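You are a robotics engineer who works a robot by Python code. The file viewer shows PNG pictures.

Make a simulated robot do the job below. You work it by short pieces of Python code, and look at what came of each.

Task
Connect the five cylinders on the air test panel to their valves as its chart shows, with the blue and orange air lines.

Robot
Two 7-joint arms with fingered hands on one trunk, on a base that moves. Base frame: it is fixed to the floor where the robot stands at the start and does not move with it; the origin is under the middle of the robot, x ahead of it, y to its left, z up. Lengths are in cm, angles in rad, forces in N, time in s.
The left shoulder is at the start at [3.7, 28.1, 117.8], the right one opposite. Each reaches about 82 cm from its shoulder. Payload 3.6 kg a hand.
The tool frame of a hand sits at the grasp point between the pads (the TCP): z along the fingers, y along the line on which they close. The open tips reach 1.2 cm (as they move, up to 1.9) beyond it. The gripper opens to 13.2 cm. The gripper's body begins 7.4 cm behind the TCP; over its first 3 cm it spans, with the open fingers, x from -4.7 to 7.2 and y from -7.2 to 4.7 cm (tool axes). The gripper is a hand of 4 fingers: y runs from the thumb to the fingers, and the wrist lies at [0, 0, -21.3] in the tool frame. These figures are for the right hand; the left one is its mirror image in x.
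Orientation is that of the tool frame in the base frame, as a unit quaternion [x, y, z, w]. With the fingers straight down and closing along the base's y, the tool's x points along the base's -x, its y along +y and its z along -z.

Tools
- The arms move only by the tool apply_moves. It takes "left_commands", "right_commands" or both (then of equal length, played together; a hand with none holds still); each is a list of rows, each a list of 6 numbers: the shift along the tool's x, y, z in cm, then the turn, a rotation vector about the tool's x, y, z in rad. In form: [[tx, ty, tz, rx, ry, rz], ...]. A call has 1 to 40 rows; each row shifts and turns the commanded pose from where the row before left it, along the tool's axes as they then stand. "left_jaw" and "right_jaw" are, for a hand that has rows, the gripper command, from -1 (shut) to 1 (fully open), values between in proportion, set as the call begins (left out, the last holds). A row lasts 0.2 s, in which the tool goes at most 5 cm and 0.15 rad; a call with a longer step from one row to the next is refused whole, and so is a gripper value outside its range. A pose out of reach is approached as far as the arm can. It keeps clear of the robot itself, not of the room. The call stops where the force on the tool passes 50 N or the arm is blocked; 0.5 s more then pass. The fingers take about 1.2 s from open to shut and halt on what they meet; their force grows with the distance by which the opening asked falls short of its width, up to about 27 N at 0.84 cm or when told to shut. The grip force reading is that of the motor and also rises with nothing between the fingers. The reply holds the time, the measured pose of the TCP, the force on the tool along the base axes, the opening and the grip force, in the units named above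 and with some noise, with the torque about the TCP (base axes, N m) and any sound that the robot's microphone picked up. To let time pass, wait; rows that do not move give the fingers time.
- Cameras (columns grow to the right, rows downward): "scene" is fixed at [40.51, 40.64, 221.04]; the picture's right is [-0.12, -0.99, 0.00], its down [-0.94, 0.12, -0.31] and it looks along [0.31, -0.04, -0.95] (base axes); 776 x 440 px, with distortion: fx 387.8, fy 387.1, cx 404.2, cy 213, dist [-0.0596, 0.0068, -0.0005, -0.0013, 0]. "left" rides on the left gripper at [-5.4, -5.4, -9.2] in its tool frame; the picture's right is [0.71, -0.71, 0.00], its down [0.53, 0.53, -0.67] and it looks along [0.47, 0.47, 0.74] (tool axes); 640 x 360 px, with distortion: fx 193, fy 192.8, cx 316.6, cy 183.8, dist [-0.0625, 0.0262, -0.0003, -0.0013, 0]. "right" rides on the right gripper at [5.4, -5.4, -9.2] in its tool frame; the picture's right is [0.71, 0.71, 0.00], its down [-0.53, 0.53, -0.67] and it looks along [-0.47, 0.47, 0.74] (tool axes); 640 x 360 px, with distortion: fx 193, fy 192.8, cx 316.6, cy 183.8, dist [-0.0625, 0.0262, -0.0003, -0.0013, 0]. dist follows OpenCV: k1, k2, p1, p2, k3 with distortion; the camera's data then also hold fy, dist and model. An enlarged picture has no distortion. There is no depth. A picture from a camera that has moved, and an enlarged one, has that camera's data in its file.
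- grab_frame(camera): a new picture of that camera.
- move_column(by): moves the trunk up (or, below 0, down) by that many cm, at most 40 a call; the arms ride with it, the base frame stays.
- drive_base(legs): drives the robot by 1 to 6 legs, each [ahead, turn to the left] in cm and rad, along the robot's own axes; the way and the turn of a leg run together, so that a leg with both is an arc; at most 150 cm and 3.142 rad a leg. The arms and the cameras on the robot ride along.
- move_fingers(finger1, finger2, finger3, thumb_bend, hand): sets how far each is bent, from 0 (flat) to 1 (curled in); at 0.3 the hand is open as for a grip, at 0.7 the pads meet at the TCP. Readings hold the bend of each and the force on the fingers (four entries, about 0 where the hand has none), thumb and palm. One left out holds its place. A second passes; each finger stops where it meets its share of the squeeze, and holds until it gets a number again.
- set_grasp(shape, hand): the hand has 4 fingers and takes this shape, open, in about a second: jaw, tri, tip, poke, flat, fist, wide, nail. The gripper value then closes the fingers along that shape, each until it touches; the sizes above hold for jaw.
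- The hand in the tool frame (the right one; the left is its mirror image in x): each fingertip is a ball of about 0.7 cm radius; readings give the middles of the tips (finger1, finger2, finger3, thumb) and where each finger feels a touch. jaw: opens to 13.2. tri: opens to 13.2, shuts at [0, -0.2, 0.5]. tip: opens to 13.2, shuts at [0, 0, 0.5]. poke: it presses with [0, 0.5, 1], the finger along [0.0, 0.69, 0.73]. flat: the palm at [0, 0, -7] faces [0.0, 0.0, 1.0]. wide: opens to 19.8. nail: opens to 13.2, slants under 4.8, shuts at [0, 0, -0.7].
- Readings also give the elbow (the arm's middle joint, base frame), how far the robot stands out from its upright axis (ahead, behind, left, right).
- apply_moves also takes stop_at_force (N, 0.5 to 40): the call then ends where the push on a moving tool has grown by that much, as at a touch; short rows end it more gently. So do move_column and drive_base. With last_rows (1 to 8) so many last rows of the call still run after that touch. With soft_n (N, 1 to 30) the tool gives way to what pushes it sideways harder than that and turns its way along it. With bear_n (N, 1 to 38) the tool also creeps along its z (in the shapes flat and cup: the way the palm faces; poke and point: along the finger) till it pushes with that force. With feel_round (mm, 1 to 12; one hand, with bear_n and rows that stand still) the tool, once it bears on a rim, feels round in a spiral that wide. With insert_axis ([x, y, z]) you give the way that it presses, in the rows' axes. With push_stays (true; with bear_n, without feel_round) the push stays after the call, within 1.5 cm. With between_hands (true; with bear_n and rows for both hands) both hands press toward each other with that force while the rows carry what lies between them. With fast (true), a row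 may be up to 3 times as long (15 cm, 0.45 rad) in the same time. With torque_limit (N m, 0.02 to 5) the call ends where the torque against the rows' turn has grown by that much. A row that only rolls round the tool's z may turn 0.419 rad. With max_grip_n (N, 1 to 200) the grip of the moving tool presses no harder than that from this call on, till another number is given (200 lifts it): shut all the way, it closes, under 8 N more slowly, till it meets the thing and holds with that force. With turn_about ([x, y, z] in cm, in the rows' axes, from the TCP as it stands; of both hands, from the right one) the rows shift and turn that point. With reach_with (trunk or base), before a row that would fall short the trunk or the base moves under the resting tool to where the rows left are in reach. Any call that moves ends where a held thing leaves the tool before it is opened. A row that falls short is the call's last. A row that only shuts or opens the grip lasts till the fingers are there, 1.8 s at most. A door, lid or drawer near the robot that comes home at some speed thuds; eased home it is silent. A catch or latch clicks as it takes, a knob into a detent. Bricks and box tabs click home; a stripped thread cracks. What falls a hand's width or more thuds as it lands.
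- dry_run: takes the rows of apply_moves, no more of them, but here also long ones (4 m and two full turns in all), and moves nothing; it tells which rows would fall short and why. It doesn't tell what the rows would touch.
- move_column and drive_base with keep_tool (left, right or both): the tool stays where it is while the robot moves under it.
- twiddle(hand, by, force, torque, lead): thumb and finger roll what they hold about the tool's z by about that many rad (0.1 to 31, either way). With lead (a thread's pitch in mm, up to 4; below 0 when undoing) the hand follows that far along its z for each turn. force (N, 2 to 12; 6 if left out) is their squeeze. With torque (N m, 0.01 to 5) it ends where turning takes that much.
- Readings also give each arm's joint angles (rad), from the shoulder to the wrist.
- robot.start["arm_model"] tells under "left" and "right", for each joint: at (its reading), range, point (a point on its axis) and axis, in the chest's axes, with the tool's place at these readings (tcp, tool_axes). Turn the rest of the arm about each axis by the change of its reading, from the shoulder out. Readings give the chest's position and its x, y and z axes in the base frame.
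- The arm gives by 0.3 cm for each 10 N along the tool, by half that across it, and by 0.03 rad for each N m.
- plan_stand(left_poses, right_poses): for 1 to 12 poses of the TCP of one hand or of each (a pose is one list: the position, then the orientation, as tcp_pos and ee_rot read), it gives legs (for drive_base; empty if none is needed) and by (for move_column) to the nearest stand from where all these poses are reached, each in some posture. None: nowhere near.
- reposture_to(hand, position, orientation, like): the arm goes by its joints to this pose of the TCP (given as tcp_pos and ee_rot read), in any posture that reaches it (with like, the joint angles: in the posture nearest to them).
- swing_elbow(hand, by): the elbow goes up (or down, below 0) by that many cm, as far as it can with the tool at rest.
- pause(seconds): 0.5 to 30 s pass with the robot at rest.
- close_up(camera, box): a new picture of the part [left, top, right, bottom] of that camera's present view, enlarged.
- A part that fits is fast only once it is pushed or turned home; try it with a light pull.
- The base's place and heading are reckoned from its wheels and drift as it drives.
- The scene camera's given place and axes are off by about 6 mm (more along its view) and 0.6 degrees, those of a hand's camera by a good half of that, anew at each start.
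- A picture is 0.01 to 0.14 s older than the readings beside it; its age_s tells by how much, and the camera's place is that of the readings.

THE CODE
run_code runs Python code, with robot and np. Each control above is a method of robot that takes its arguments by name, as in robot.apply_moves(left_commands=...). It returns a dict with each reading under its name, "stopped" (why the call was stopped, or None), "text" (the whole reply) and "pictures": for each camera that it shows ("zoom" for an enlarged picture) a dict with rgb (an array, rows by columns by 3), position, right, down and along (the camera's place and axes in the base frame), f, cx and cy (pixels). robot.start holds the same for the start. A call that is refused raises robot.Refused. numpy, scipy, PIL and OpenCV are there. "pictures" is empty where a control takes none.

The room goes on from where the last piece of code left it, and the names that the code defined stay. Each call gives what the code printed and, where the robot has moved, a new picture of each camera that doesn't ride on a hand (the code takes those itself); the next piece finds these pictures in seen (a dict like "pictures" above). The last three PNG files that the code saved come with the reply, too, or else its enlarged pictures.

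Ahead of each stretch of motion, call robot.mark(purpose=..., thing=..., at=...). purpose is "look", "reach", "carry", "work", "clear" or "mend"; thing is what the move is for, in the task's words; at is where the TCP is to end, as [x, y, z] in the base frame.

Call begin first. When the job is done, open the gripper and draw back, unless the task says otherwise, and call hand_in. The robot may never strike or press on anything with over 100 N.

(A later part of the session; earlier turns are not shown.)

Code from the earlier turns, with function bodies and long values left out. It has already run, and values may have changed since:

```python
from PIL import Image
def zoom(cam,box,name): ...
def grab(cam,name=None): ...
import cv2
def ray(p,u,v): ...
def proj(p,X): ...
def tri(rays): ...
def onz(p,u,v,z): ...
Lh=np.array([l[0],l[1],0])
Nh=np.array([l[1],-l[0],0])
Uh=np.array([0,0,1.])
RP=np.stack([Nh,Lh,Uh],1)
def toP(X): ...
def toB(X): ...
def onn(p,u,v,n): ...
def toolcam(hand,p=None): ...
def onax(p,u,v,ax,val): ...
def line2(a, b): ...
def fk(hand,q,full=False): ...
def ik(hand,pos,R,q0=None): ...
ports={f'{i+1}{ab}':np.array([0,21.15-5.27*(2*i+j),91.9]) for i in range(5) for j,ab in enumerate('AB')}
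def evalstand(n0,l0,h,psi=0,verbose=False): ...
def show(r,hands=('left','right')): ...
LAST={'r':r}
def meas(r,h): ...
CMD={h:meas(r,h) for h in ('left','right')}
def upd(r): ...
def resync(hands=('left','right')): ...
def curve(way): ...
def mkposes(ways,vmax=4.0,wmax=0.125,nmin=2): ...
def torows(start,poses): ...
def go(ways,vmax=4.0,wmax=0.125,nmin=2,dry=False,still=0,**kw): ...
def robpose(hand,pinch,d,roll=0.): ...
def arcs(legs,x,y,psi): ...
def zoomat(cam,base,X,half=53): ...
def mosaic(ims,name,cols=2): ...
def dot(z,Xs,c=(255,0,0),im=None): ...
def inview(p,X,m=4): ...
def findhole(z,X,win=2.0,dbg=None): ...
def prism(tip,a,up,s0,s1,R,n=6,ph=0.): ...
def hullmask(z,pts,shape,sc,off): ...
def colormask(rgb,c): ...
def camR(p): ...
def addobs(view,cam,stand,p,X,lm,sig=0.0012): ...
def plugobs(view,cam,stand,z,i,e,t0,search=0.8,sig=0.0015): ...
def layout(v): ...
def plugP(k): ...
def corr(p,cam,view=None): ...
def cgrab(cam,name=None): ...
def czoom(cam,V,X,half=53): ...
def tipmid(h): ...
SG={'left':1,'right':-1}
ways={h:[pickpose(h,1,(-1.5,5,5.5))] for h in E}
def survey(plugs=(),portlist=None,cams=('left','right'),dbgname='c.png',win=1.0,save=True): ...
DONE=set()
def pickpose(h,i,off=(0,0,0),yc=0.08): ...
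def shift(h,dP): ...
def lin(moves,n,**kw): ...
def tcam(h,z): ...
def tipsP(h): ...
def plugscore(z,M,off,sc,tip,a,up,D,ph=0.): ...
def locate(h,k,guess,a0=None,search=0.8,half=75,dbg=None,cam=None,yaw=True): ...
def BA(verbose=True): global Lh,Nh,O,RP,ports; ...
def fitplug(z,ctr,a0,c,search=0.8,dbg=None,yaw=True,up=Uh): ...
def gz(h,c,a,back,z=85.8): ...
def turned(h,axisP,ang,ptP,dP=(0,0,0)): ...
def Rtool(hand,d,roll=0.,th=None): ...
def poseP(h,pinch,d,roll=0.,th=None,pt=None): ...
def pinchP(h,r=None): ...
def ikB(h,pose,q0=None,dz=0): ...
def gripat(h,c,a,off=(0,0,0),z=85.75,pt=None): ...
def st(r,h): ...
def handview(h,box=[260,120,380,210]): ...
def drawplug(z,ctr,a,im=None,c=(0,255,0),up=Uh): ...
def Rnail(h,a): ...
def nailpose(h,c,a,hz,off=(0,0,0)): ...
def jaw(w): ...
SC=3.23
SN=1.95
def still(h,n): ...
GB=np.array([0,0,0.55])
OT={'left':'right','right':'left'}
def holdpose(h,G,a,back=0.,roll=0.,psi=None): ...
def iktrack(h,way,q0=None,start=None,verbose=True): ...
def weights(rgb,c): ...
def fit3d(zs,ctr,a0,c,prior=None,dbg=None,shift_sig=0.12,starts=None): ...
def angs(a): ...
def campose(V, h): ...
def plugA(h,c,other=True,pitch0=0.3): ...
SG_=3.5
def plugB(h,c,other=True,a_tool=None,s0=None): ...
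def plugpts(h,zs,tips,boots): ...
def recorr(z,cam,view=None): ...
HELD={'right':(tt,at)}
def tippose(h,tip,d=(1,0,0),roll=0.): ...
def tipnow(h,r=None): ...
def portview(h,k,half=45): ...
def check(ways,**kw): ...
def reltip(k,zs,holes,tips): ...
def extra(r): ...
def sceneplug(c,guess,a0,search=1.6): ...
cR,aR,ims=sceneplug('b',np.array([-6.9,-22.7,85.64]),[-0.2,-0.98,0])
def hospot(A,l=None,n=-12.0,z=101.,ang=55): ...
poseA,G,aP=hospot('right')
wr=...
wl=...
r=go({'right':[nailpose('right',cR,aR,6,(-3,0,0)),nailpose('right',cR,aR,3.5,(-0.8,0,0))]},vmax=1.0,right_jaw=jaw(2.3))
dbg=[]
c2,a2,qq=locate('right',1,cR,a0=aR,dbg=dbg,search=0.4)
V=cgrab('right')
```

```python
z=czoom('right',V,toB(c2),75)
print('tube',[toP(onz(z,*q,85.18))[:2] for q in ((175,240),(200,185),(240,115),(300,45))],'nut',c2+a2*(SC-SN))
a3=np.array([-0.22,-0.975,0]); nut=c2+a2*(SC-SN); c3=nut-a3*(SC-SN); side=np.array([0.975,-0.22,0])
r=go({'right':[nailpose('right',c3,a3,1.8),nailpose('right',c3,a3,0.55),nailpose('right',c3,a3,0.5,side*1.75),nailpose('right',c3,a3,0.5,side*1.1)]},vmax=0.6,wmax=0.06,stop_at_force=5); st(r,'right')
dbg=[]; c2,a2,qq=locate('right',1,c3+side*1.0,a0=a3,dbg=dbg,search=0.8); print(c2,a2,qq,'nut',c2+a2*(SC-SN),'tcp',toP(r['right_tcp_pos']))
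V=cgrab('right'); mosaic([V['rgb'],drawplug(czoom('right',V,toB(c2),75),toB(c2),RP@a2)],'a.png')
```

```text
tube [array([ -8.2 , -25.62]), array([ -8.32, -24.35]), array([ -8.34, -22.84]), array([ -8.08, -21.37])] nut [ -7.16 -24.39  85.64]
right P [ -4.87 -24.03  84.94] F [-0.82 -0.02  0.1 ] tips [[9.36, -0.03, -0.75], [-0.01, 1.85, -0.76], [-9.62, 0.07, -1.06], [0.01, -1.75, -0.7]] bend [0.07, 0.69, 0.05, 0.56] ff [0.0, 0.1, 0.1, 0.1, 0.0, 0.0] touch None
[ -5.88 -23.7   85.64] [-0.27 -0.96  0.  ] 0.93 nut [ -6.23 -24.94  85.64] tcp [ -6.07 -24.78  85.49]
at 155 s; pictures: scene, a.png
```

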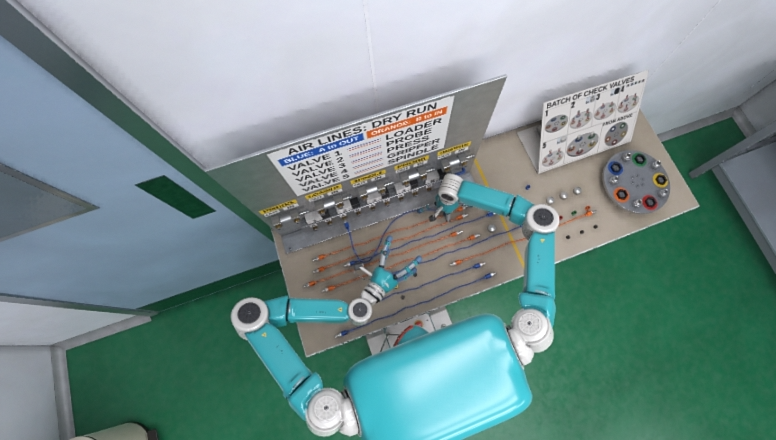

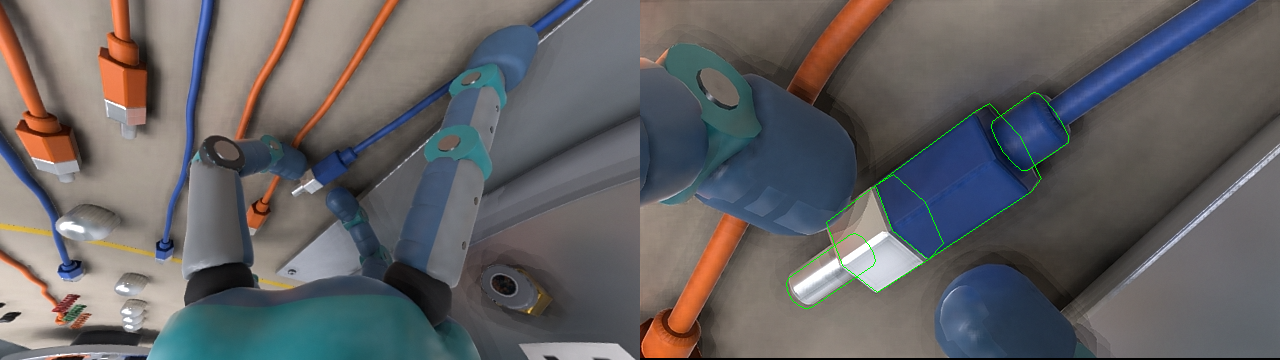

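```python
import inspect
S=cgrab('scene','s.png')
dbg=[]
print(locate('right',1,[-5.88,-23.7,85.64],a0=a2,dbg=dbg))
V=cgrab('right','r.png')
z=czoom('right',V,toB([-6,-24.5,85.6]),90); Image.fromarray(z['rgb']).save('z.png')
st(LAST['r'],'right'); print(toP(CMD['right'][0]), angs(CMD['right'][1][:,0]*-1))
```

```text
(array([ -5.89, -23.7 ,  85.64]), array([-0.28, -0.96,  0.  ]), 0.93)
right P [ -4.87 -24.03  84.94] F [-0.82 -0.02  0.1 ] tips [[9.36, -0.03, -0.75], [-0.01, 1.85, -0.76], [-9.62, 0.07, -1.06], [0.01, -1.75, -0.7]] bend [0.07, 0.69, 0.05, 0.56] ff [0.0, 0.1, 0.1, 0.1, 0.0, 0.0] touch None
[ -6.09 -24.63  85.47] [-102.72    0.  ]
at 155 s; pictures: s.png, r.png, z.png
```

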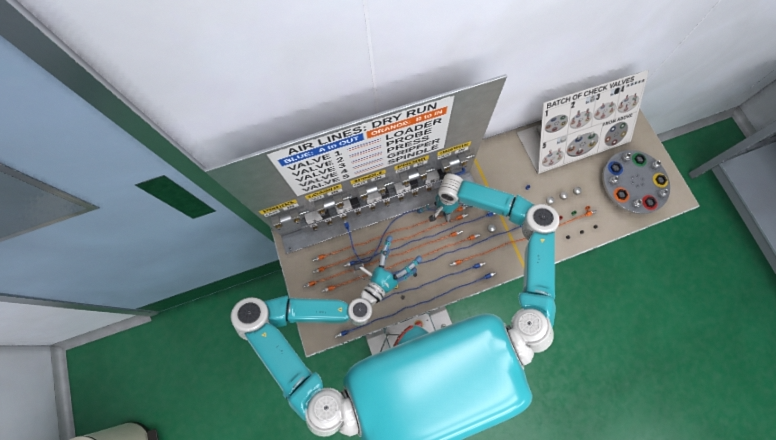

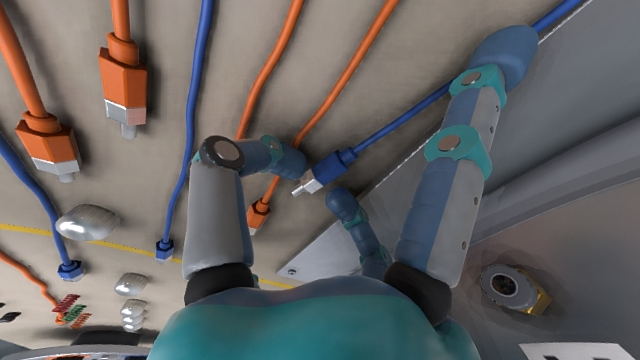

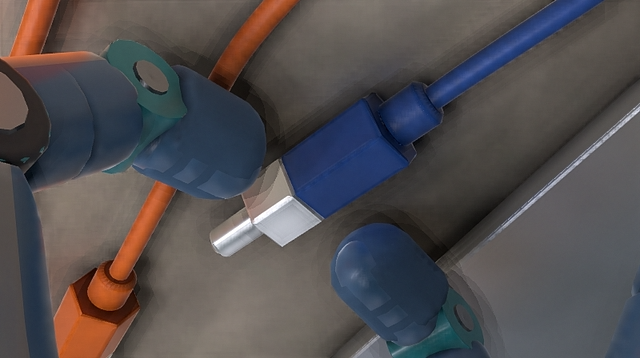

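```python
robot.mark(purpose='reach',thing='free plug of the first blue air line',at=[float(x) for x in nailpose('right',c2,a2,0.45)[0]])
tgt=nailpose('right',c2,a2,0.45,off=(0.12,0.05,0))
r=go({'right':[tgt]},right_jaw=jaw(2.1))
r=upd(robot.apply_moves(**still('right',3),bear_n=3.5)); print(toP(meas(r,'right')[0])); st(r,'right')
r=upd(robot.apply_moves(**still('right',6),right_jaw=-1,max_grip_n=5,bear_n=3.5)); print(toP(meas(r,'right')[0])); st(r,'right'); resync(['right'])
V=cgrab('right'); z=czoom('right',V,toB([-6,-24.5,85.6]),90); Image.fromarray(z['rgb']).save('z.png')
```

```text
[ -6.24 -24.89  85.18]
right P [ -5.01 -24.21  84.62] F [-0.28 -0.76  2.  ] tips [[9.77, 0.0, -0.94], [-0.01, 1.73, -0.73], [-9.55, 0.08, -0.85], [0.02, -1.67, -0.68]] bend [0.04, 0.7, 0.06, 0.57] ff [0.0, 0.0, 0.0, 0.0, 0.1, 0.0] touch None
[ -6.22 -24.89  85.22]
right P [ -4.99 -24.2   84.67] F [-1.24  1.31  4.3 ] tips [[9.3, -0.03, -0.74], [0.0, 1.19, -0.74], [-8.93, 0.02, -0.26], [-0.06, -1.0, -0.77]] bend [0.08, 0.72, 0.13, 0.61] ff [0.1, 4.6, 1.2, 0.1, 5.3, 0.1] touch [None, [-0.04, 0.81, -0.39], [-8.8, -0.02, 0.17], [-0.07, -0.74, -0.42]]
at 159 s; pictures: scene, z.png
```

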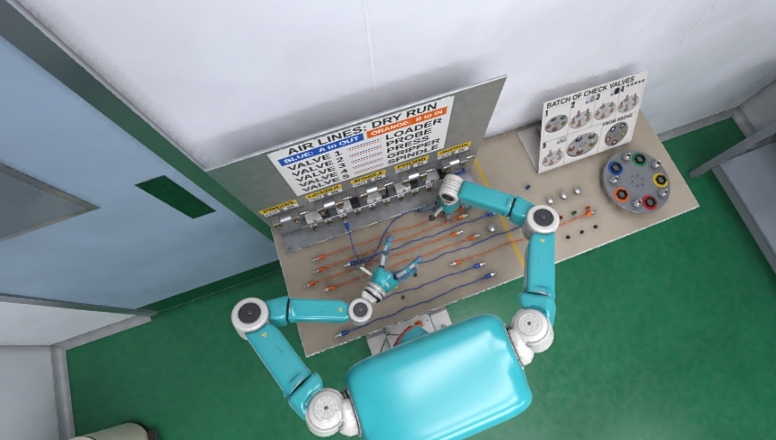

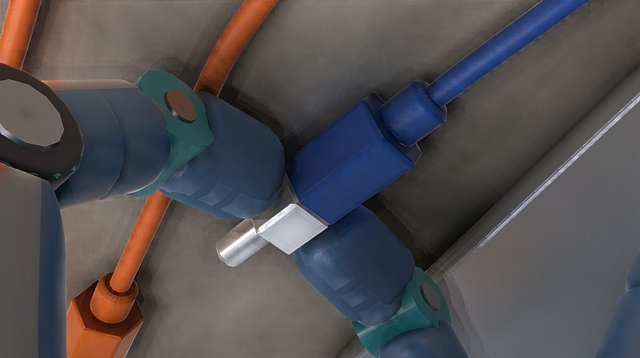

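```python
poseA,G,aP=hospot('right'); print(toP(poseA[0]),G,aP)
robot.mark(purpose='carry',thing='free plug of the first blue air line',at=[float(x) for x in poseA[0]])
r=lin({'right':[-0.5,0,2.5]},3); st(r,'right')
V=cgrab('right'); z=czoom('right',V,CMD['right'][0],130); Image.fromarray(z['rgb']).save('z.png')
w1=shift('right',[-3,1,5])
print(check({'right':[w1,poseA]})); iktrack('right',[w1,poseA])
```

```text
[-12. -15. 101.] [-12.87 -13.75 101.4 ] [ 0.56 -0.8   0.19]
right P [ -5.47 -24.35  86.9 ] F [-0.28  0.58 -0.8 ] tips [[8.29, -0.02, -0.05], [0.0, 1.19, -0.74], [-8.61, 0.01, -0.12], [-0.03, -1.08, -0.61]] bend [0.2, 0.72, 0.15, 0.62] ff [0.1, 4.5, 0.0, 0.0, 4.5, 0.1] touch [None, [0.05, 0.77, -0.32], None, [0.1, -0.56, -0.31]]
every row is in reach
right err 0.00 min|q6| 1.50 [ 1.25  0.99 -1.17  1.71  1.5  -1.54  1.24] elbow [-28.5  -45.87 115.26]
right err 0.00 min|q6| 1.56 [ 1.44  0.84 -1.12  1.74  1.62 -1.68  0.59] elbow [-25.16 -40.58 118.94]
at 160 s; pictures: scene, z.png
```

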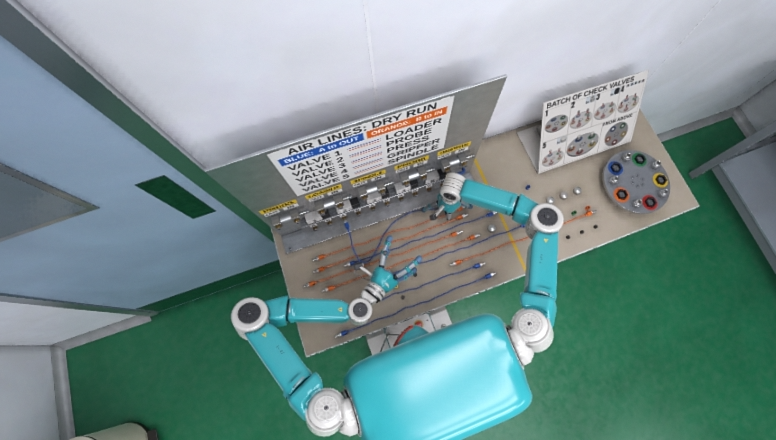

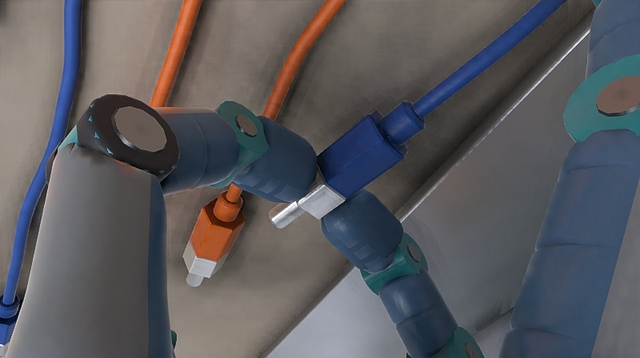

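```python
r=go({'right':[w1,poseA]},vmax=3.0); st(r,'right')
cc,aa,dbg=plugA('right','b',pitch0=0.2)
V=cgrab('left','l.png')
mosaic(dbg,'m.png')
```

```text
right P [-11.7  -13.55 100.23] F [ 0.04  0.19 -0.8 ] tips [[7.88, -0.01, 0.26], [0.0, 1.19, -0.74], [-8.61, 0.01, -0.12], [-0.03, -1.08, -0.61]] bend [0.23, 0.72, 0.15, 0.62] ff [0.0, 4.8, 0.0, 0.1, 4.5, 0.0] touch [None, [0.04, 0.7, -0.31], None, [0.09, -0.55, -0.29]]
A-held: centre [-12.82 -13.93 101.05] yaw/pitch [-56.45   5.55] q 4.45 shift [ 0.06 -0.03] pinch at s=1.76
at 163 s; pictures: scene, l.png, m.png
```

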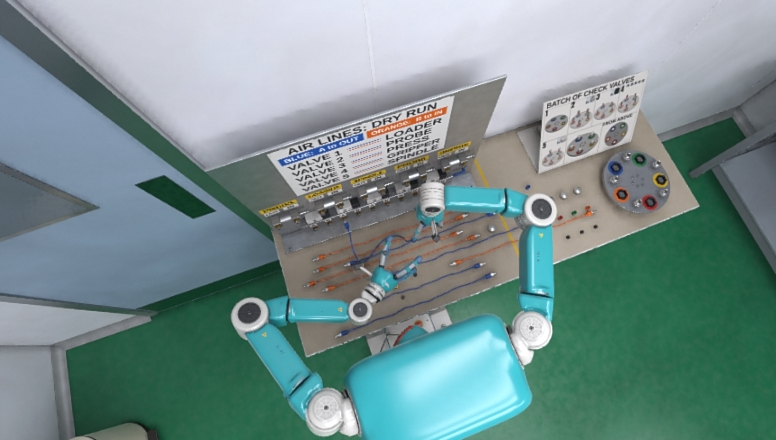

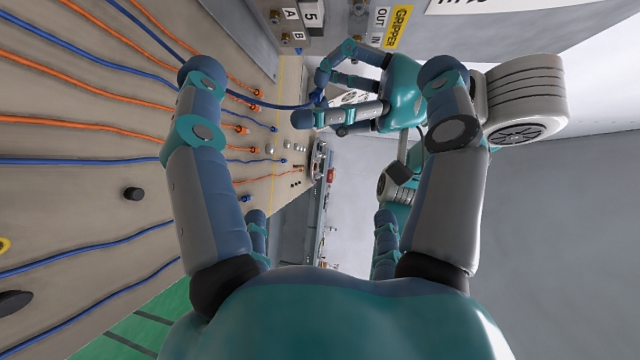

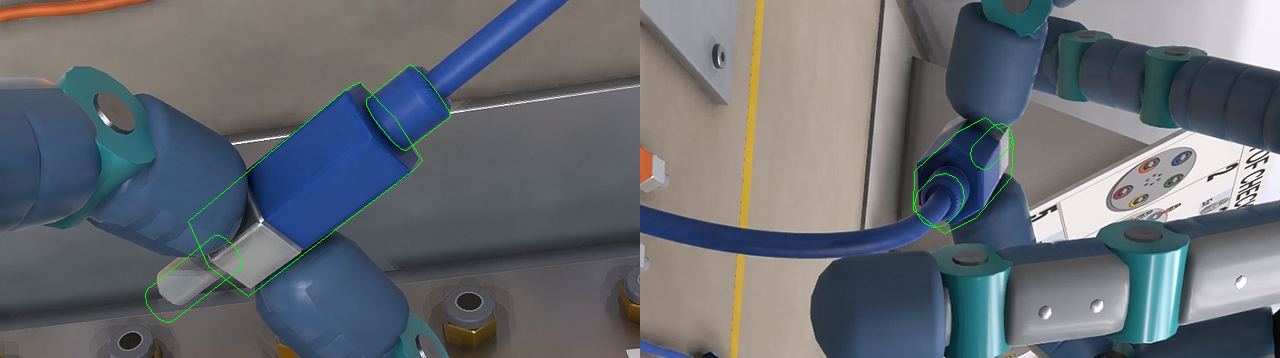

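```python
def unit(v): v=np.array(v,float); return v/np.linalg.norm(v)
def dirP(yaw,pitch): y,p=np.radians([yaw,pitch]); return np.array([np.cos(y)*np.cos(p),np.sin(y)*np.cos(p),np.sin(p)])
aP=dirP(-56,9); G=toP(cc)-aP*(SG_-SC)+[0,0,0.1]
print(G, GB)
pB=holdpose('left',G,aP,0); pB2=holdpose('left',G,aP,2.5)
print(check({'left':[pB2,pB]})); iktrack('left',[pB2,pB])
robot.mark(purpose='reach',thing='free plug of the first blue air line (hand-over)',at=[float(x) for x in pB[0]])
r=go({'left':[pB2]},vmax=3.0,left_jaw=jaw(4.8)); st(r,'left'); st(r,'right')
Vl=cgrab('left'); Vr=cgrab('right')
z1=czoom('left',Vl,toB(G),110); z2=czoom('right',Vr,toB(G),130)
mosaic([z1['rgb'],z2['rgb']],'m.png')
```

```text
[-12.93 -13.72 101.17] [0.   0.   0.55]
every row is in reach
left err 0.00 min|q6| 0.79 [ 1.41  0.51 -1.53  2.   -0.12 -0.79 -0.7 ] elbow [-22.98  33.9  113.5 ]
left err 0.00 min|q6| 0.75 [ 1.42  0.45 -1.53  1.9  -0.12 -0.75 -0.7 ] elbow [-22.77  31.95 113.08]
left P [-14.58 -11.48 100.31] F [ 0.76 -1.61  0.3 ] tips [[-3.06, -0.03, 0.54], [0.07, 3.14, 0.69], [3.17, -0.02, 0.49], [0.0, -3.28, 0.49]] bend [0.55, 0.55, 0.55, 0.54] ff [0.1, 0.0, 0.1, 0.0, 0.1, 0.0] touch None
right P [-11.69 -13.58 100.23] F [-1.13 -0.46 -0.8 ] tips [[7.88, -0.01, 0.26], [0.0, 1.19, -0.74], [-8.61, 0.01, -0.12], [-0.03, -1.08, -0.61]] bend [0.23, 0.72, 0.15, 0.62] ff [0.1, 4.7, 0.1, 0.0, 4.6, 0.0] touch [None, [-0.03, 0.67, -0.32], None, [0.08, -0.58, -0.25]]
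at 164 s; pictures: scene, m.png
```

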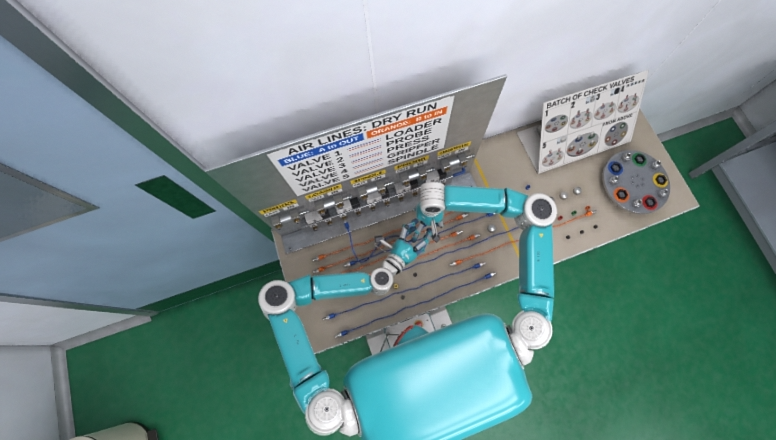

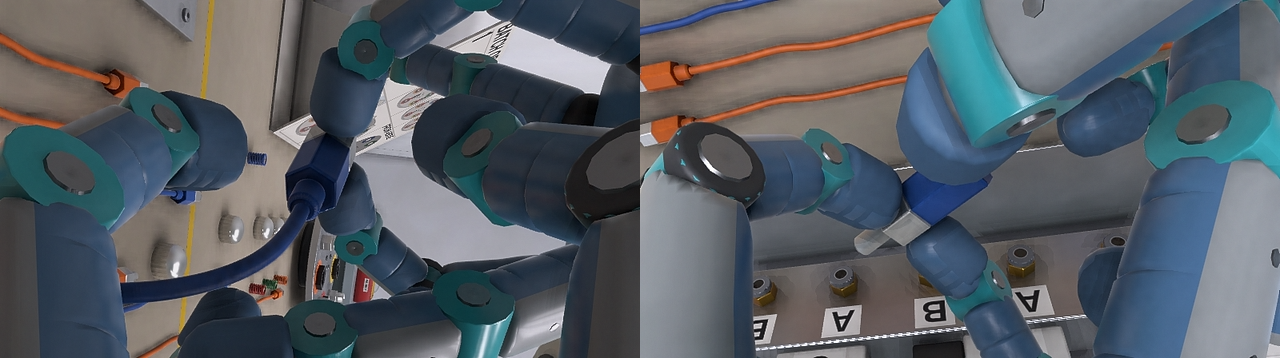

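```python
r=go({'left':[pB]},vmax=1.3,left_jaw=jaw(3.6)); st(r,'left'); st(r,'right')
r=upd(robot.apply_moves(**still('left',5),left_jaw=-1,max_grip_n=16)); st(r,'left'); st(r,'right')
Vl=cgrab('left'); Vr=cgrab('right')
z1=czoom('left',Vl,toB(G),110); z2=czoom('right',Vr,toB(G),130)
mosaic([z1['rgb'],z2['rgb']],'m.png')
```

```text
left P [-13.22 -13.46  99.75] F [ 0.09  0.39 -0.4 ] tips [[-2.05, 0.01, 0.36], [0.02, 1.94, 0.45], [2.14, 0.02, 0.26], [0.02, -2.31, 0.36]] bend [0.62, 0.62, 0.62, 0.58] ff [0.0, 0.1, 0.0, 0.0, 0.1, 0.1] touch None
right P [-11.7  -13.57 100.26] F [ 0.44 -1.23  0.  ] tips [[7.88, -0.01, 0.26], [0.0, 1.19, -0.74], [-8.61, 0.01, -0.12], [-0.03, -1.08, -0.61]] bend [0.23, 0.72, 0.15, 0.62] ff [0.1, 4.6, 0.0, 0.1, 4.5, 0.0] touch [None, [-0.02, 0.7, -0.33], None, [0.08, -0.54, -0.22]]
left P [-13.2  -13.44  99.7 ] F [1.11 0.36 0.3 ] tips [[-1.2, 0.03, 0.46], [-0.06, 1.03, 0.46], [0.92, -0.03, 0.5], [-0.01, -1.23, 0.41]] bend [0.67, 0.68, 0.69, 0.67] ff [13.5, 13.7, 13.1, 0.1, 14.4, 0.0] touch [[-0.89, 0.17, 0.57], [-0.06, 0.61, 0.47], [0.58, -0.12, 0.49], [0.15, -0.72, 0.64]]
right P [-11.71 -13.56 100.22] F [-0.11  0.85  0.4 ] tips [[7.88, -0.01, 0.26], [0.0, 1.19, -0.74], [-8.61, 0.01, -0.12], [-0.03, -1.08, -0.61]] bend [0.23, 0.72, 0.15, 0.62] ff [0.0, 4.5, 0.0, 0.0, 5.2, 0.0] touch [None, [-0.11, 0.79, -0.37], None, [-0.01, -0.57, -0.19]]
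at 168 s; pictures: scene, m.png
```

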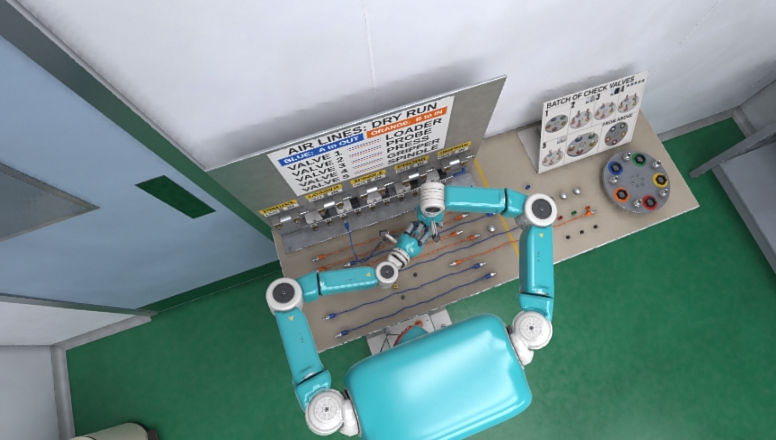

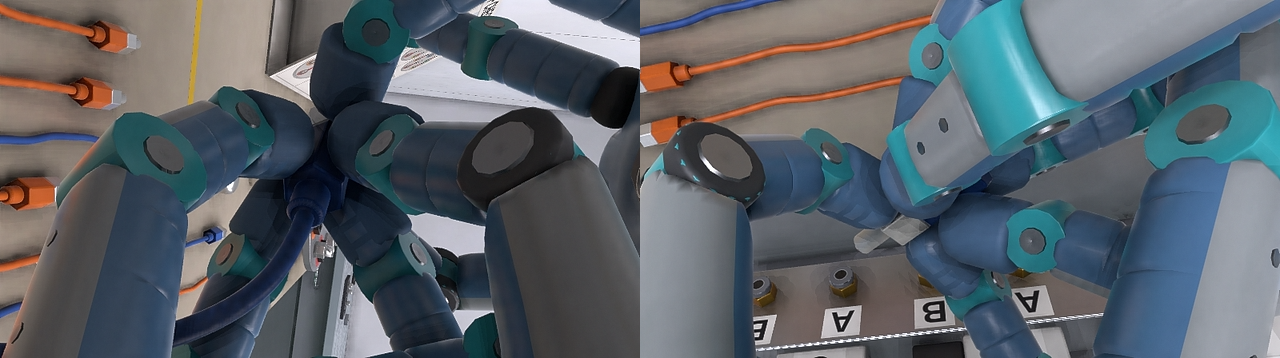

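```python
aH=unit([aP[0],aP[1],0])
w=[shift('right',[0,0,0.01]),shift('right',aH*1.0+[0,0,0.6]),shift('right',aH*1.5+[0,0,3.0]),shift('right',aH*3+[-0.5,0,8])]
print(check({'right':w}))
robot.mark(purpose='clear',thing='free plug of the first blue air line (hand-over)',at=[float(x) for x in w[-1][0]])
r=go({'right':w},vmax=2.5,nmin=1,right_jaw=jaw(2.6)); st(r,'left'); st(r,'right')
ct,at,dbg,zs=plugB('left','b')
mosaic([z['rgb'] for z in zs]+dbg,'m.png')
```

```text
every row is in reach
left P [-13.23 -13.41  99.73] F [-0.29  0.99  0.1 ] tips [[-1.2, 0.03, 0.46], [-0.06, 1.03, 0.46], [0.92, -0.03, 0.5], [0.02, -1.08, 0.44]] bend [0.67, 0.68, 0.69, 0.67] ff [15.1, 15.5, 14.8, 0.0, 15.9, 0.1] touch [[-0.96, 0.2, 0.52], [-0.13, 0.67, 0.53], [0.61, -0.1, 0.52], [0.04, -0.79, 0.47]]
right P [-10.45 -16.14 108.18] F [ 0.61 -0.04 -0.1 ] tips [[9.23, -0.02, -0.6], [-0.02, 2.03, -0.6], [-8.96, 0.0, -0.42], [-0.05, -1.94, -0.78]] bend [0.09, 0.67, 0.11, 0.55] ff [0.0, 0.0, 0.0, 0.0, 0.0, 0.0] touch None
B-held: centre [-12.75 -13.9  101.21] yaw/pitch [-50.61   2.9 ] q 2.36 shift [0.03 0.09] tool c [ 0.04 -0.09  0.67] a [ 0.13 -0.26  0.96] grip at s=3.47
at 170 s; pictures: scene, m.png
```

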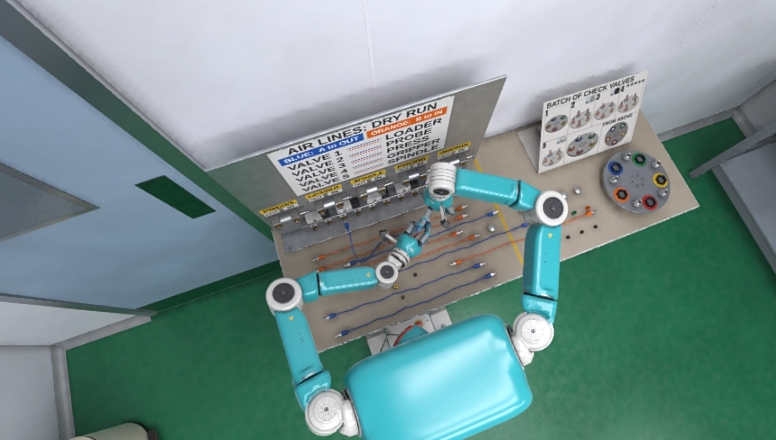

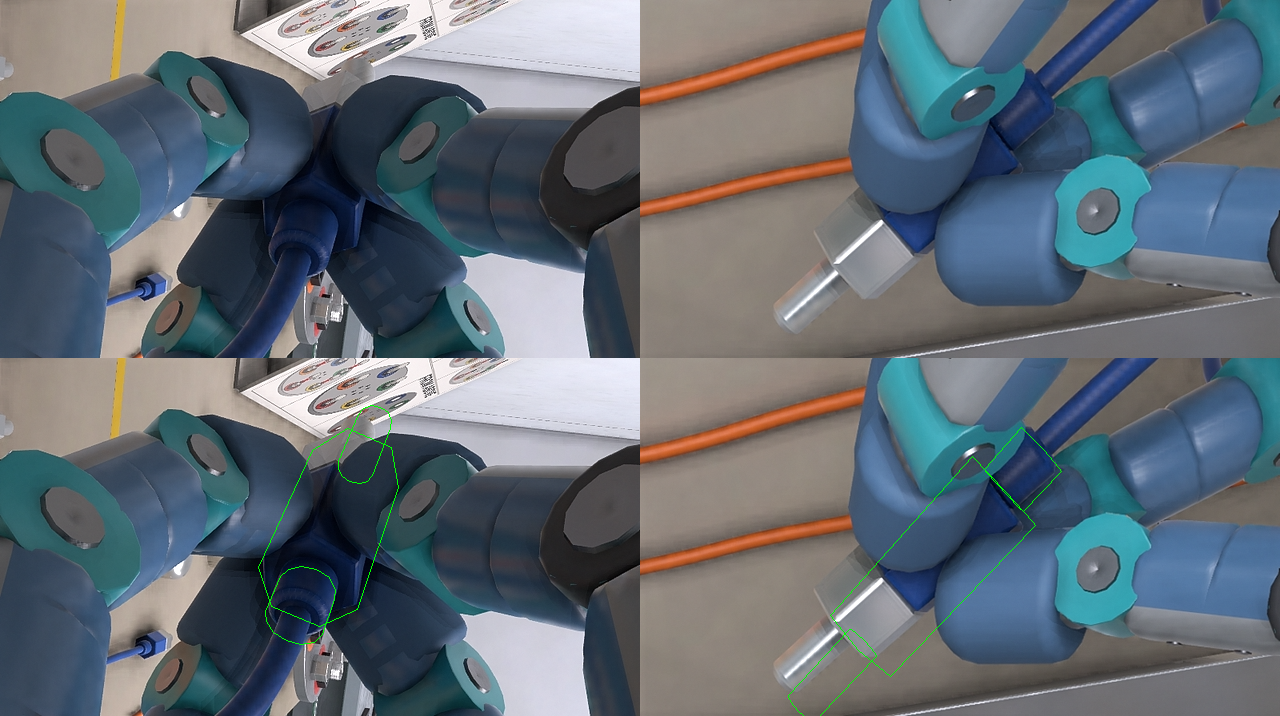

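```python
HELD['left']=plugpts('left',zs,[(357,75),(146,321)],[(299,247),(403,85)])
k='PROBE_OUT'; print(ports[k])
p1=tippose('left',ports[k]+[-5,0,-0.5]); p2=tippose('left',ports[k]+[-1,0,0])
print(toP(p2[0]), p2[1].T@Nh)
print(check({'left':[p1,p2]})); iktrack('left',[p1,p2])
print(toP(CMD['right'][0]))
ims=[]
for z in zs:
    p,R=meas(LAST['r'],'left'); tt,at=HELD['left']; ims.append(drawplug(z,p+R@(tt-at*SC),R@at))
mosaic(ims,'m.png')
```

```text
tip [-10.87 -16.73 101.07] yaw/pitch [-55.93  -0.89] tool tip [ 0.51 -0.52  4.  ] a [ 0.15 -0.15  0.98] shift [-0.16  0.1  -0.04] res 1.1
[ -0.   -12.45 104.6 ]
[ -5.07 -12.46 104.73] [ 0.15 -0.15  0.98]
every row is in reach
left err 0.00 min|q6| 0.90 [ 1.46 -0.07 -1.37  1.47  0.01 -1.8  -0.68] elbow [-25.77  16.09 111.  ]
left err 0.00 min|q6| 1.67 [ 1.48 -0.06 -1.35  1.36  0.03 -1.67 -0.7 ] elbow [-25.48  16.36 111.69]
[-10.82 -17.49 109.  ]
at 170 s; pictures: scene, m.png
```

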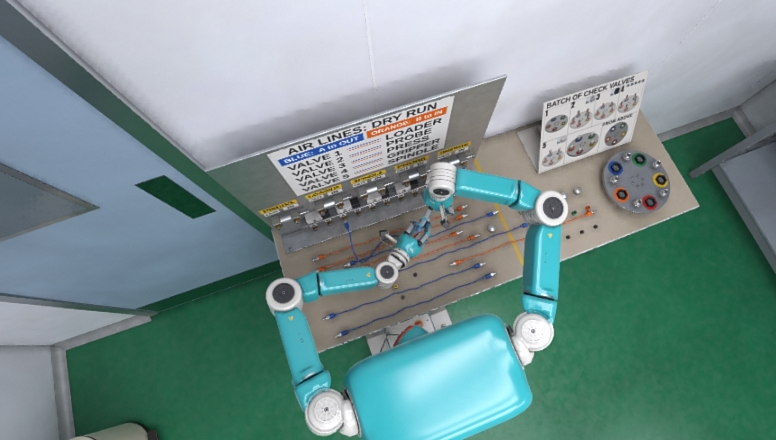

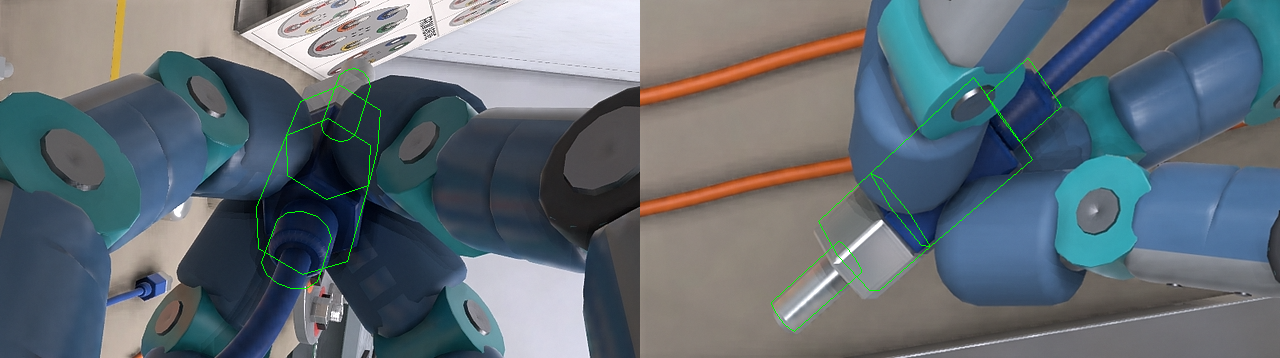

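```python
print(SG,OT)
for k in [(2,'L'),(2,'R'),(3,'L'),(3,'R')]: print(k,plugP(k))
S=cgrab('scene'); z=czoom('scene',S,toB([-12,-3,86]),130); Image.fromarray(z['rgb']).save('z.png')
```

```text
{'left': 1, 'right': -1} {'left': 'right', 'right': 'left'}
(2, 'L') [-7.89 22.76 85.64]
(2, 'R') [ -7.87 -30.26  85.64]
(3, 'L') [-12.03  23.99  85.64]
(3, 'R') [-10.99 -29.02  85.64]
at 170 s; pictures: z.png
```

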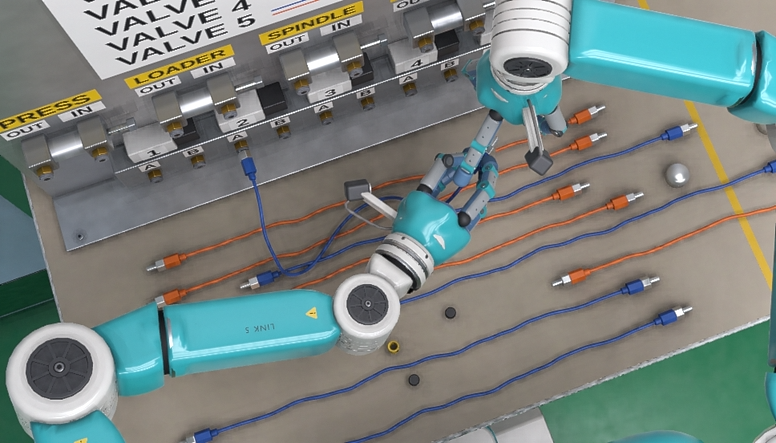

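```python
def aim(h,k,half=40,win=1.2,show=True):
    V=cgrab(h); X=toB(ports[k]); z=czoom(h,V,X-Nh*0.7,half); dbg=[]
    Xh,s,rad=findhole(z,X,win=win,dbg=dbg)
    p,R=campose(V,h); tt,at=HELD[h]; im=drawplug(z,p+R@(tt-at*SC),R@at)
    an=np.linspace(0,2*np.pi,30); ring=np.array([Xh+Lh*np.cos(t)*0.31+Uh*np.sin(t)*0.31 for t in an]); cv2.polylines(im,[proj(z,ring).astype(np.int32)],True,(255,0,0),1)
    print('hole - nominal',toP(Xh)-ports[k],'score %.2f rad %.2f'%(s,rad),'tip - hole',toP(p+R@tt)-toP(Xh),'axis',angs(R@at))
    return toP(Xh),toP(p+R@tt),z,im,dbg[0]
cR=plugP((2,'R')); aR=np.array([0,-1.,0])
pH=nailpose('right',cR,aR,3.5,off=(0.2,-0.2,0))
p1=tippose('left',ports[k]+[-6,0,-0.7]); p2=tippose('left',ports[k]+[-2,0,0])
wr=[shift('right',[0,-7,-0.5]),(toB([-9.5,-30,100]),pH[1]),pH]
wl=[shift('left',[0.5,0.5,0]),p1,p2]
ways={'left':wl,'right':wr}
print(check(ways)); iktrack('right',wr)
```

```text
Traceback (most recent call last):
  File "code99", line 10, in <module>
    p1=tippose('left',ports[k]+[-6,0,-0.7]); p2=tippose('left',ports[k]+[-2,0,0])
                      ~~~~~^^^
KeyError: (3, 'R')
at 170 s; pictures: none, as the robot has not moved
```

```python
PORT='PROBE_OUT'
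p1=tippose('left',ports[PORT]+[-6,0,-0.7]); p2=tippose('left',ports[PORT]+[-2,0,0])
wr=[shift('right',[0,-7,-0.5]),(toB([-9.5,-30,100]),pH[1]),pH]
wl=[shift('left',[0.5,0.5,0]),p1,p2]
ways={'left':wl,'right':wr}
t=check(ways); print(t)
def ok(ways,**kw):
    t=check(ways,**kw)
    if not t.startswith('every row'): raise RuntimeError(t)
ok(ways)
robot.mark(purpose='carry',thing='blue air line plug to PROBE OUT',at=[float(x) for x in p2[0]])
r=go(ways,vmax=3.5,right_jaw=jaw(2.3)); st(r,'left')
Xh,Tp,z,im,d=aim('left',PORT)
mosaic([im,d],'m.png')
```

```text
every row is in reach
left P [ -5.93 -12.44 103.18] F [-0.55 -0.18  0.  ] tips [[-1.2, 0.03, 0.46], [-0.06, 1.03, 0.46], [0.92, -0.03, 0.5], [0.02, -1.08, 0.44]] bend [0.67, 0.68, 0.69, 0.66] ff [15.1, 16.0, 14.1, 0.0, 16.0, 0.0] touch [[-0.92, 0.15, 0.51], [-0.11, 0.58, 0.5], [0.54, -0.18, 0.5], [0.11, -0.89, 0.49]]
hole - nominal [ 0.    0.25 -0.03] score 1.03 rad 0.33 tip - hole [-1.95 -0.14 -0.1 ] axis [-0.3  -0.03]
at 174 s; pictures: scene, m.png
```

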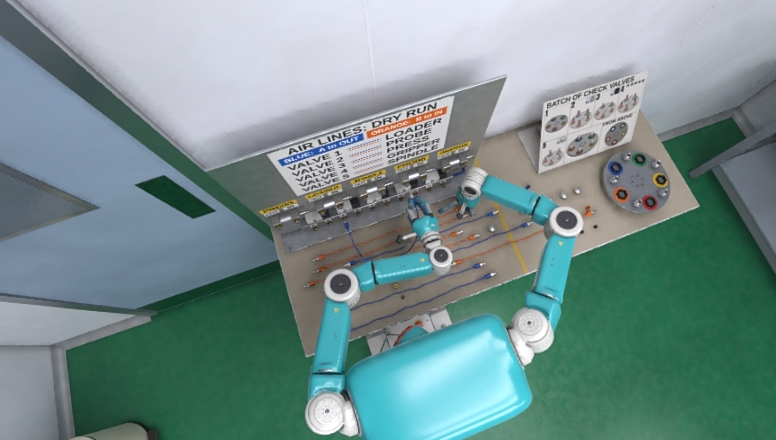

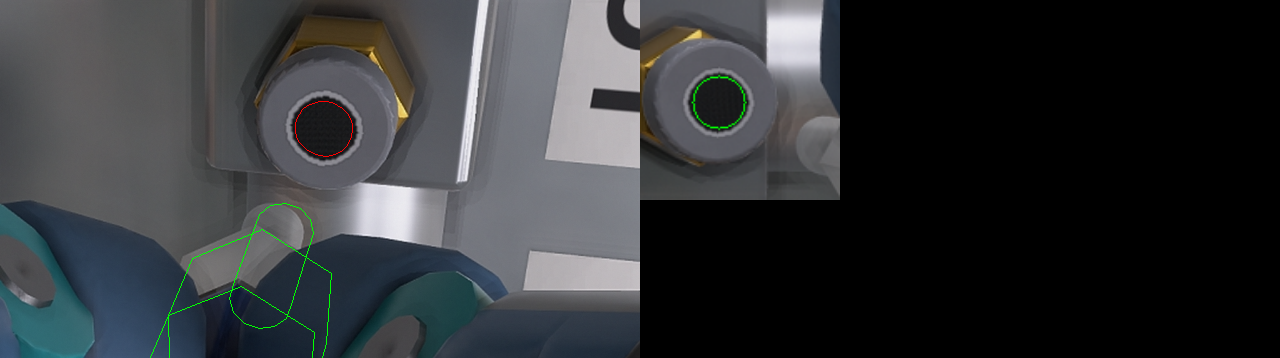

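```python
def retip(h,z,uv):
    p,R=campose(z,h); tt,at=HELD[h]; T=p+R@tt; o,d=ray(z,*uv); T2=o+d*((T-o)@d)
    t2=R.T@(T2-p); g=tt-at*SG_; a2_=unit(t2-g); HELD[h]=(t2,a2_); print('tip moved by',(T2-T)@RP); return toP(T2)
def enter(h,k,Xh,Tp):
    d=Xh-Tp; robot.mark(purpose='work',thing='push the air line plug into '+k.replace('_',' '),at=[float(x) for x in shift(h,d+[1.35,0,0])[0]])
    INS['off']=Tp-tipnow(h)[0]; INS['X']=Xh
    w1=shift(h,[d[0]-0.9,d[1],d[2]]); w2=shift(h,[d[0]-0.4,d[1],d[2]])
    r=go({h:[w1,w2]},vmax=0.7); dep(h,r)
    r=lin({h:[0.9,0,0]},3,stop_at_force=6); return dep(h,r)
def dep(h,r):
    T=tipnow(h,r)[0]+INS['off']-INS['X']; print('tip-mouth',T,'F',np.array(r[h+'_contact_force'])@RP,'stop',r['stopped'],[l for l in extra(r) if 'heard' in l]); return T
INS={}
Tp=retip('left',z,(277,229))
T=enter('left',PORT,Xh,Tp)
V=cgrab('left'); z=czoom('left',V,toB(ports[PORT]-[0.7,0,0]),40); Image.fromarray(z['rgb']).save('z.png')
```

```text
tip moved by [-0.01  0.   -0.07]
tip-mouth [-0.42  0.06  0.02] F [-0.29  0.99 -0.5 ] stop None []
tip-mouth [ 0.39 -0.08 -0.08] F [-0.49  0.11  0.  ] stop None []
at 176 s; pictures: scene, z.png
```

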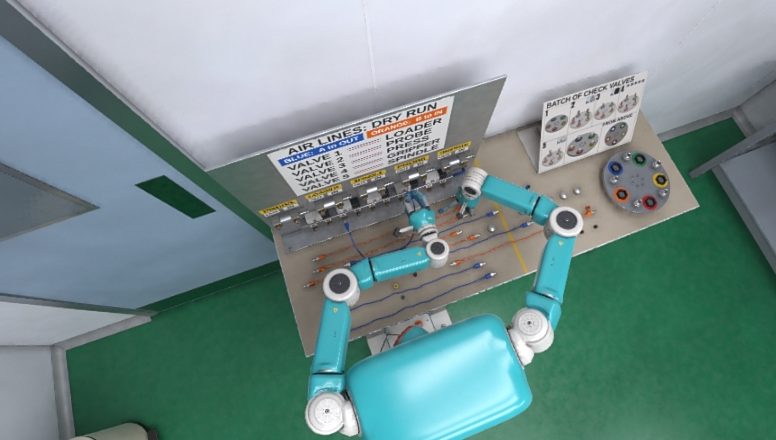

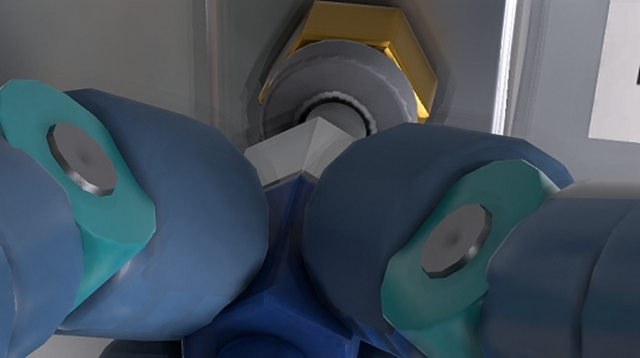

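```python
def home(h,k,F=22,d=2.0):
    r=lin({h:[d,0,0]},6,stop_at_force=F); T=dep(h,r); snap=any('snap' in l for l in extra(r)); return snap,T
def pull(h,k,d=1.4,F=6):
    # unload, then a light pull
    f=(np.array(LAST['r'][h+'_contact_force'])@RP)[0]
    r=lin({h:[-d,0,0]},5,stop_at_force=F+max(0,-f)*0); T=dep(h,r); return T,(np.array(r[h+'_contact_force'])@RP)[0]
snap,T=home('left',PORT); print(snap); print(extra(LAST['r'])); st(LAST['r'],'left')
V=cgrab('left'); z=czoom('left',V,toB(ports[PORT]-[0.7,0,0]),40); Image.fromarray(z['rgb']).save('z.png')
```

```text
tip-mouth [ 1.69 -0.08 -0.02] F [-14.7    1.23  -2.3 ] stop None ['heard: snap']
True
['heard: snap']
left P [ -2.28 -12.36 103.35] F [-14.7    1.23  -2.3 ] tips [[-1.2, 0.03, 0.46], [-0.06, 1.03, 0.46], [0.95, 0.01, 0.39], [0.02, -1.08, 0.44]] bend [0.67, 0.68, 0.7, 0.66] ff [18.4, 18.0, 15.4, 0.0, 17.9, 0.0] touch [[-0.94, 0.08, 0.49], [-0.1, 0.63, 0.51], [0.55, -0.08, 0.44], [0.01, -0.79, 0.45]]
at 178 s; pictures: scene, z.png
```

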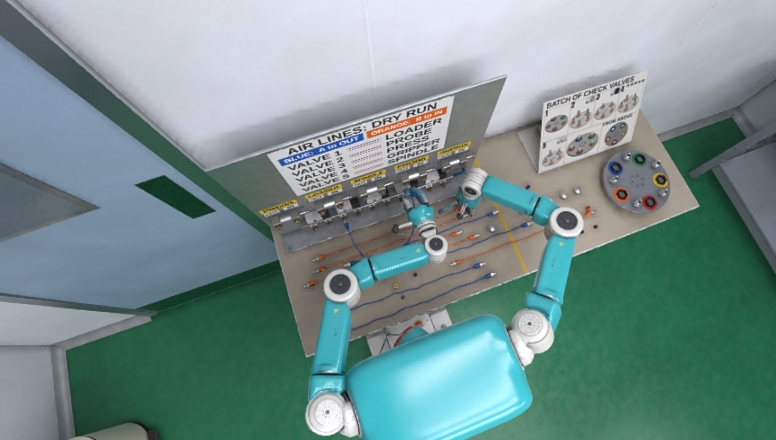

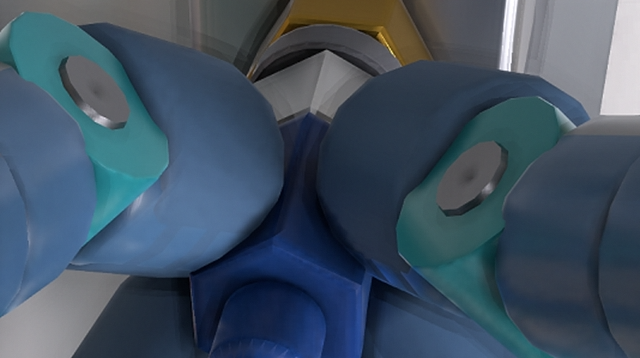

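```python
def pull(h,k,F=6.):
    f=(np.array(LAST['r'][h+'_contact_force'])@RP)[0]; d=(F-f)*0.07
    robot.mark(purpose='work',thing='light pull on the plug in '+k.replace('_',' '),at=[float(x) for x in shift(h,[-d,0,0])[0]])
    p=shift(h,[-d,0,0]); rows=[[float(x) for x in np.r_[CMD[h][1].T@(-Nh*d/3),0,0,0]]]*3+[[0.]*6]*2
    r=upd(robot.apply_moves(**{h+'_commands':rows})); CMD[h]=p; T=dep(h,r); return T,(np.array(r[h+'_contact_force'])@RP)[0]
T,F=pull('left',PORT); st(LAST['r'],'left')
V=cgrab('left'); z=czoom('left',V,toB(ports[PORT]-[0.7,0,0]),40)
dbg=[]; res=locate('right',2,cR,dbg=dbg); print(res)
Vr=cgrab('right'); z2=czoom('right',Vr,toB(cR),110)
mosaic([z['rgb'],z2['rgb']],'m.png')
```

```text
tip-mouth [ 1.44  0.1  -0.04] F [ 7.4  -2.63 -1.3 ] stop None []
left P [ -2.53 -12.2  103.32] F [ 7.4  -2.63 -1.3 ] tips [[-1.2, 0.03, 0.46], [-0.06, 1.03, 0.46], [0.95, 0.01, 0.39], [0.02, -1.08, 0.44]] bend [0.67, 0.68, 0.69, 0.66] ff [15.2, 16.3, 14.8, 0.0, 14.8, 0.0] touch [[-0.87, 0.04, 0.51], [-0.1, 0.62, 0.49], [0.54, -0.13, 0.53], [0.0, -0.83, 0.42]]
(array([ -7.81, -30.22,  85.64]), array([ 0.06, -1.  ,  0.  ]), 0.96)
at 179 s; pictures: scene, m.png
```

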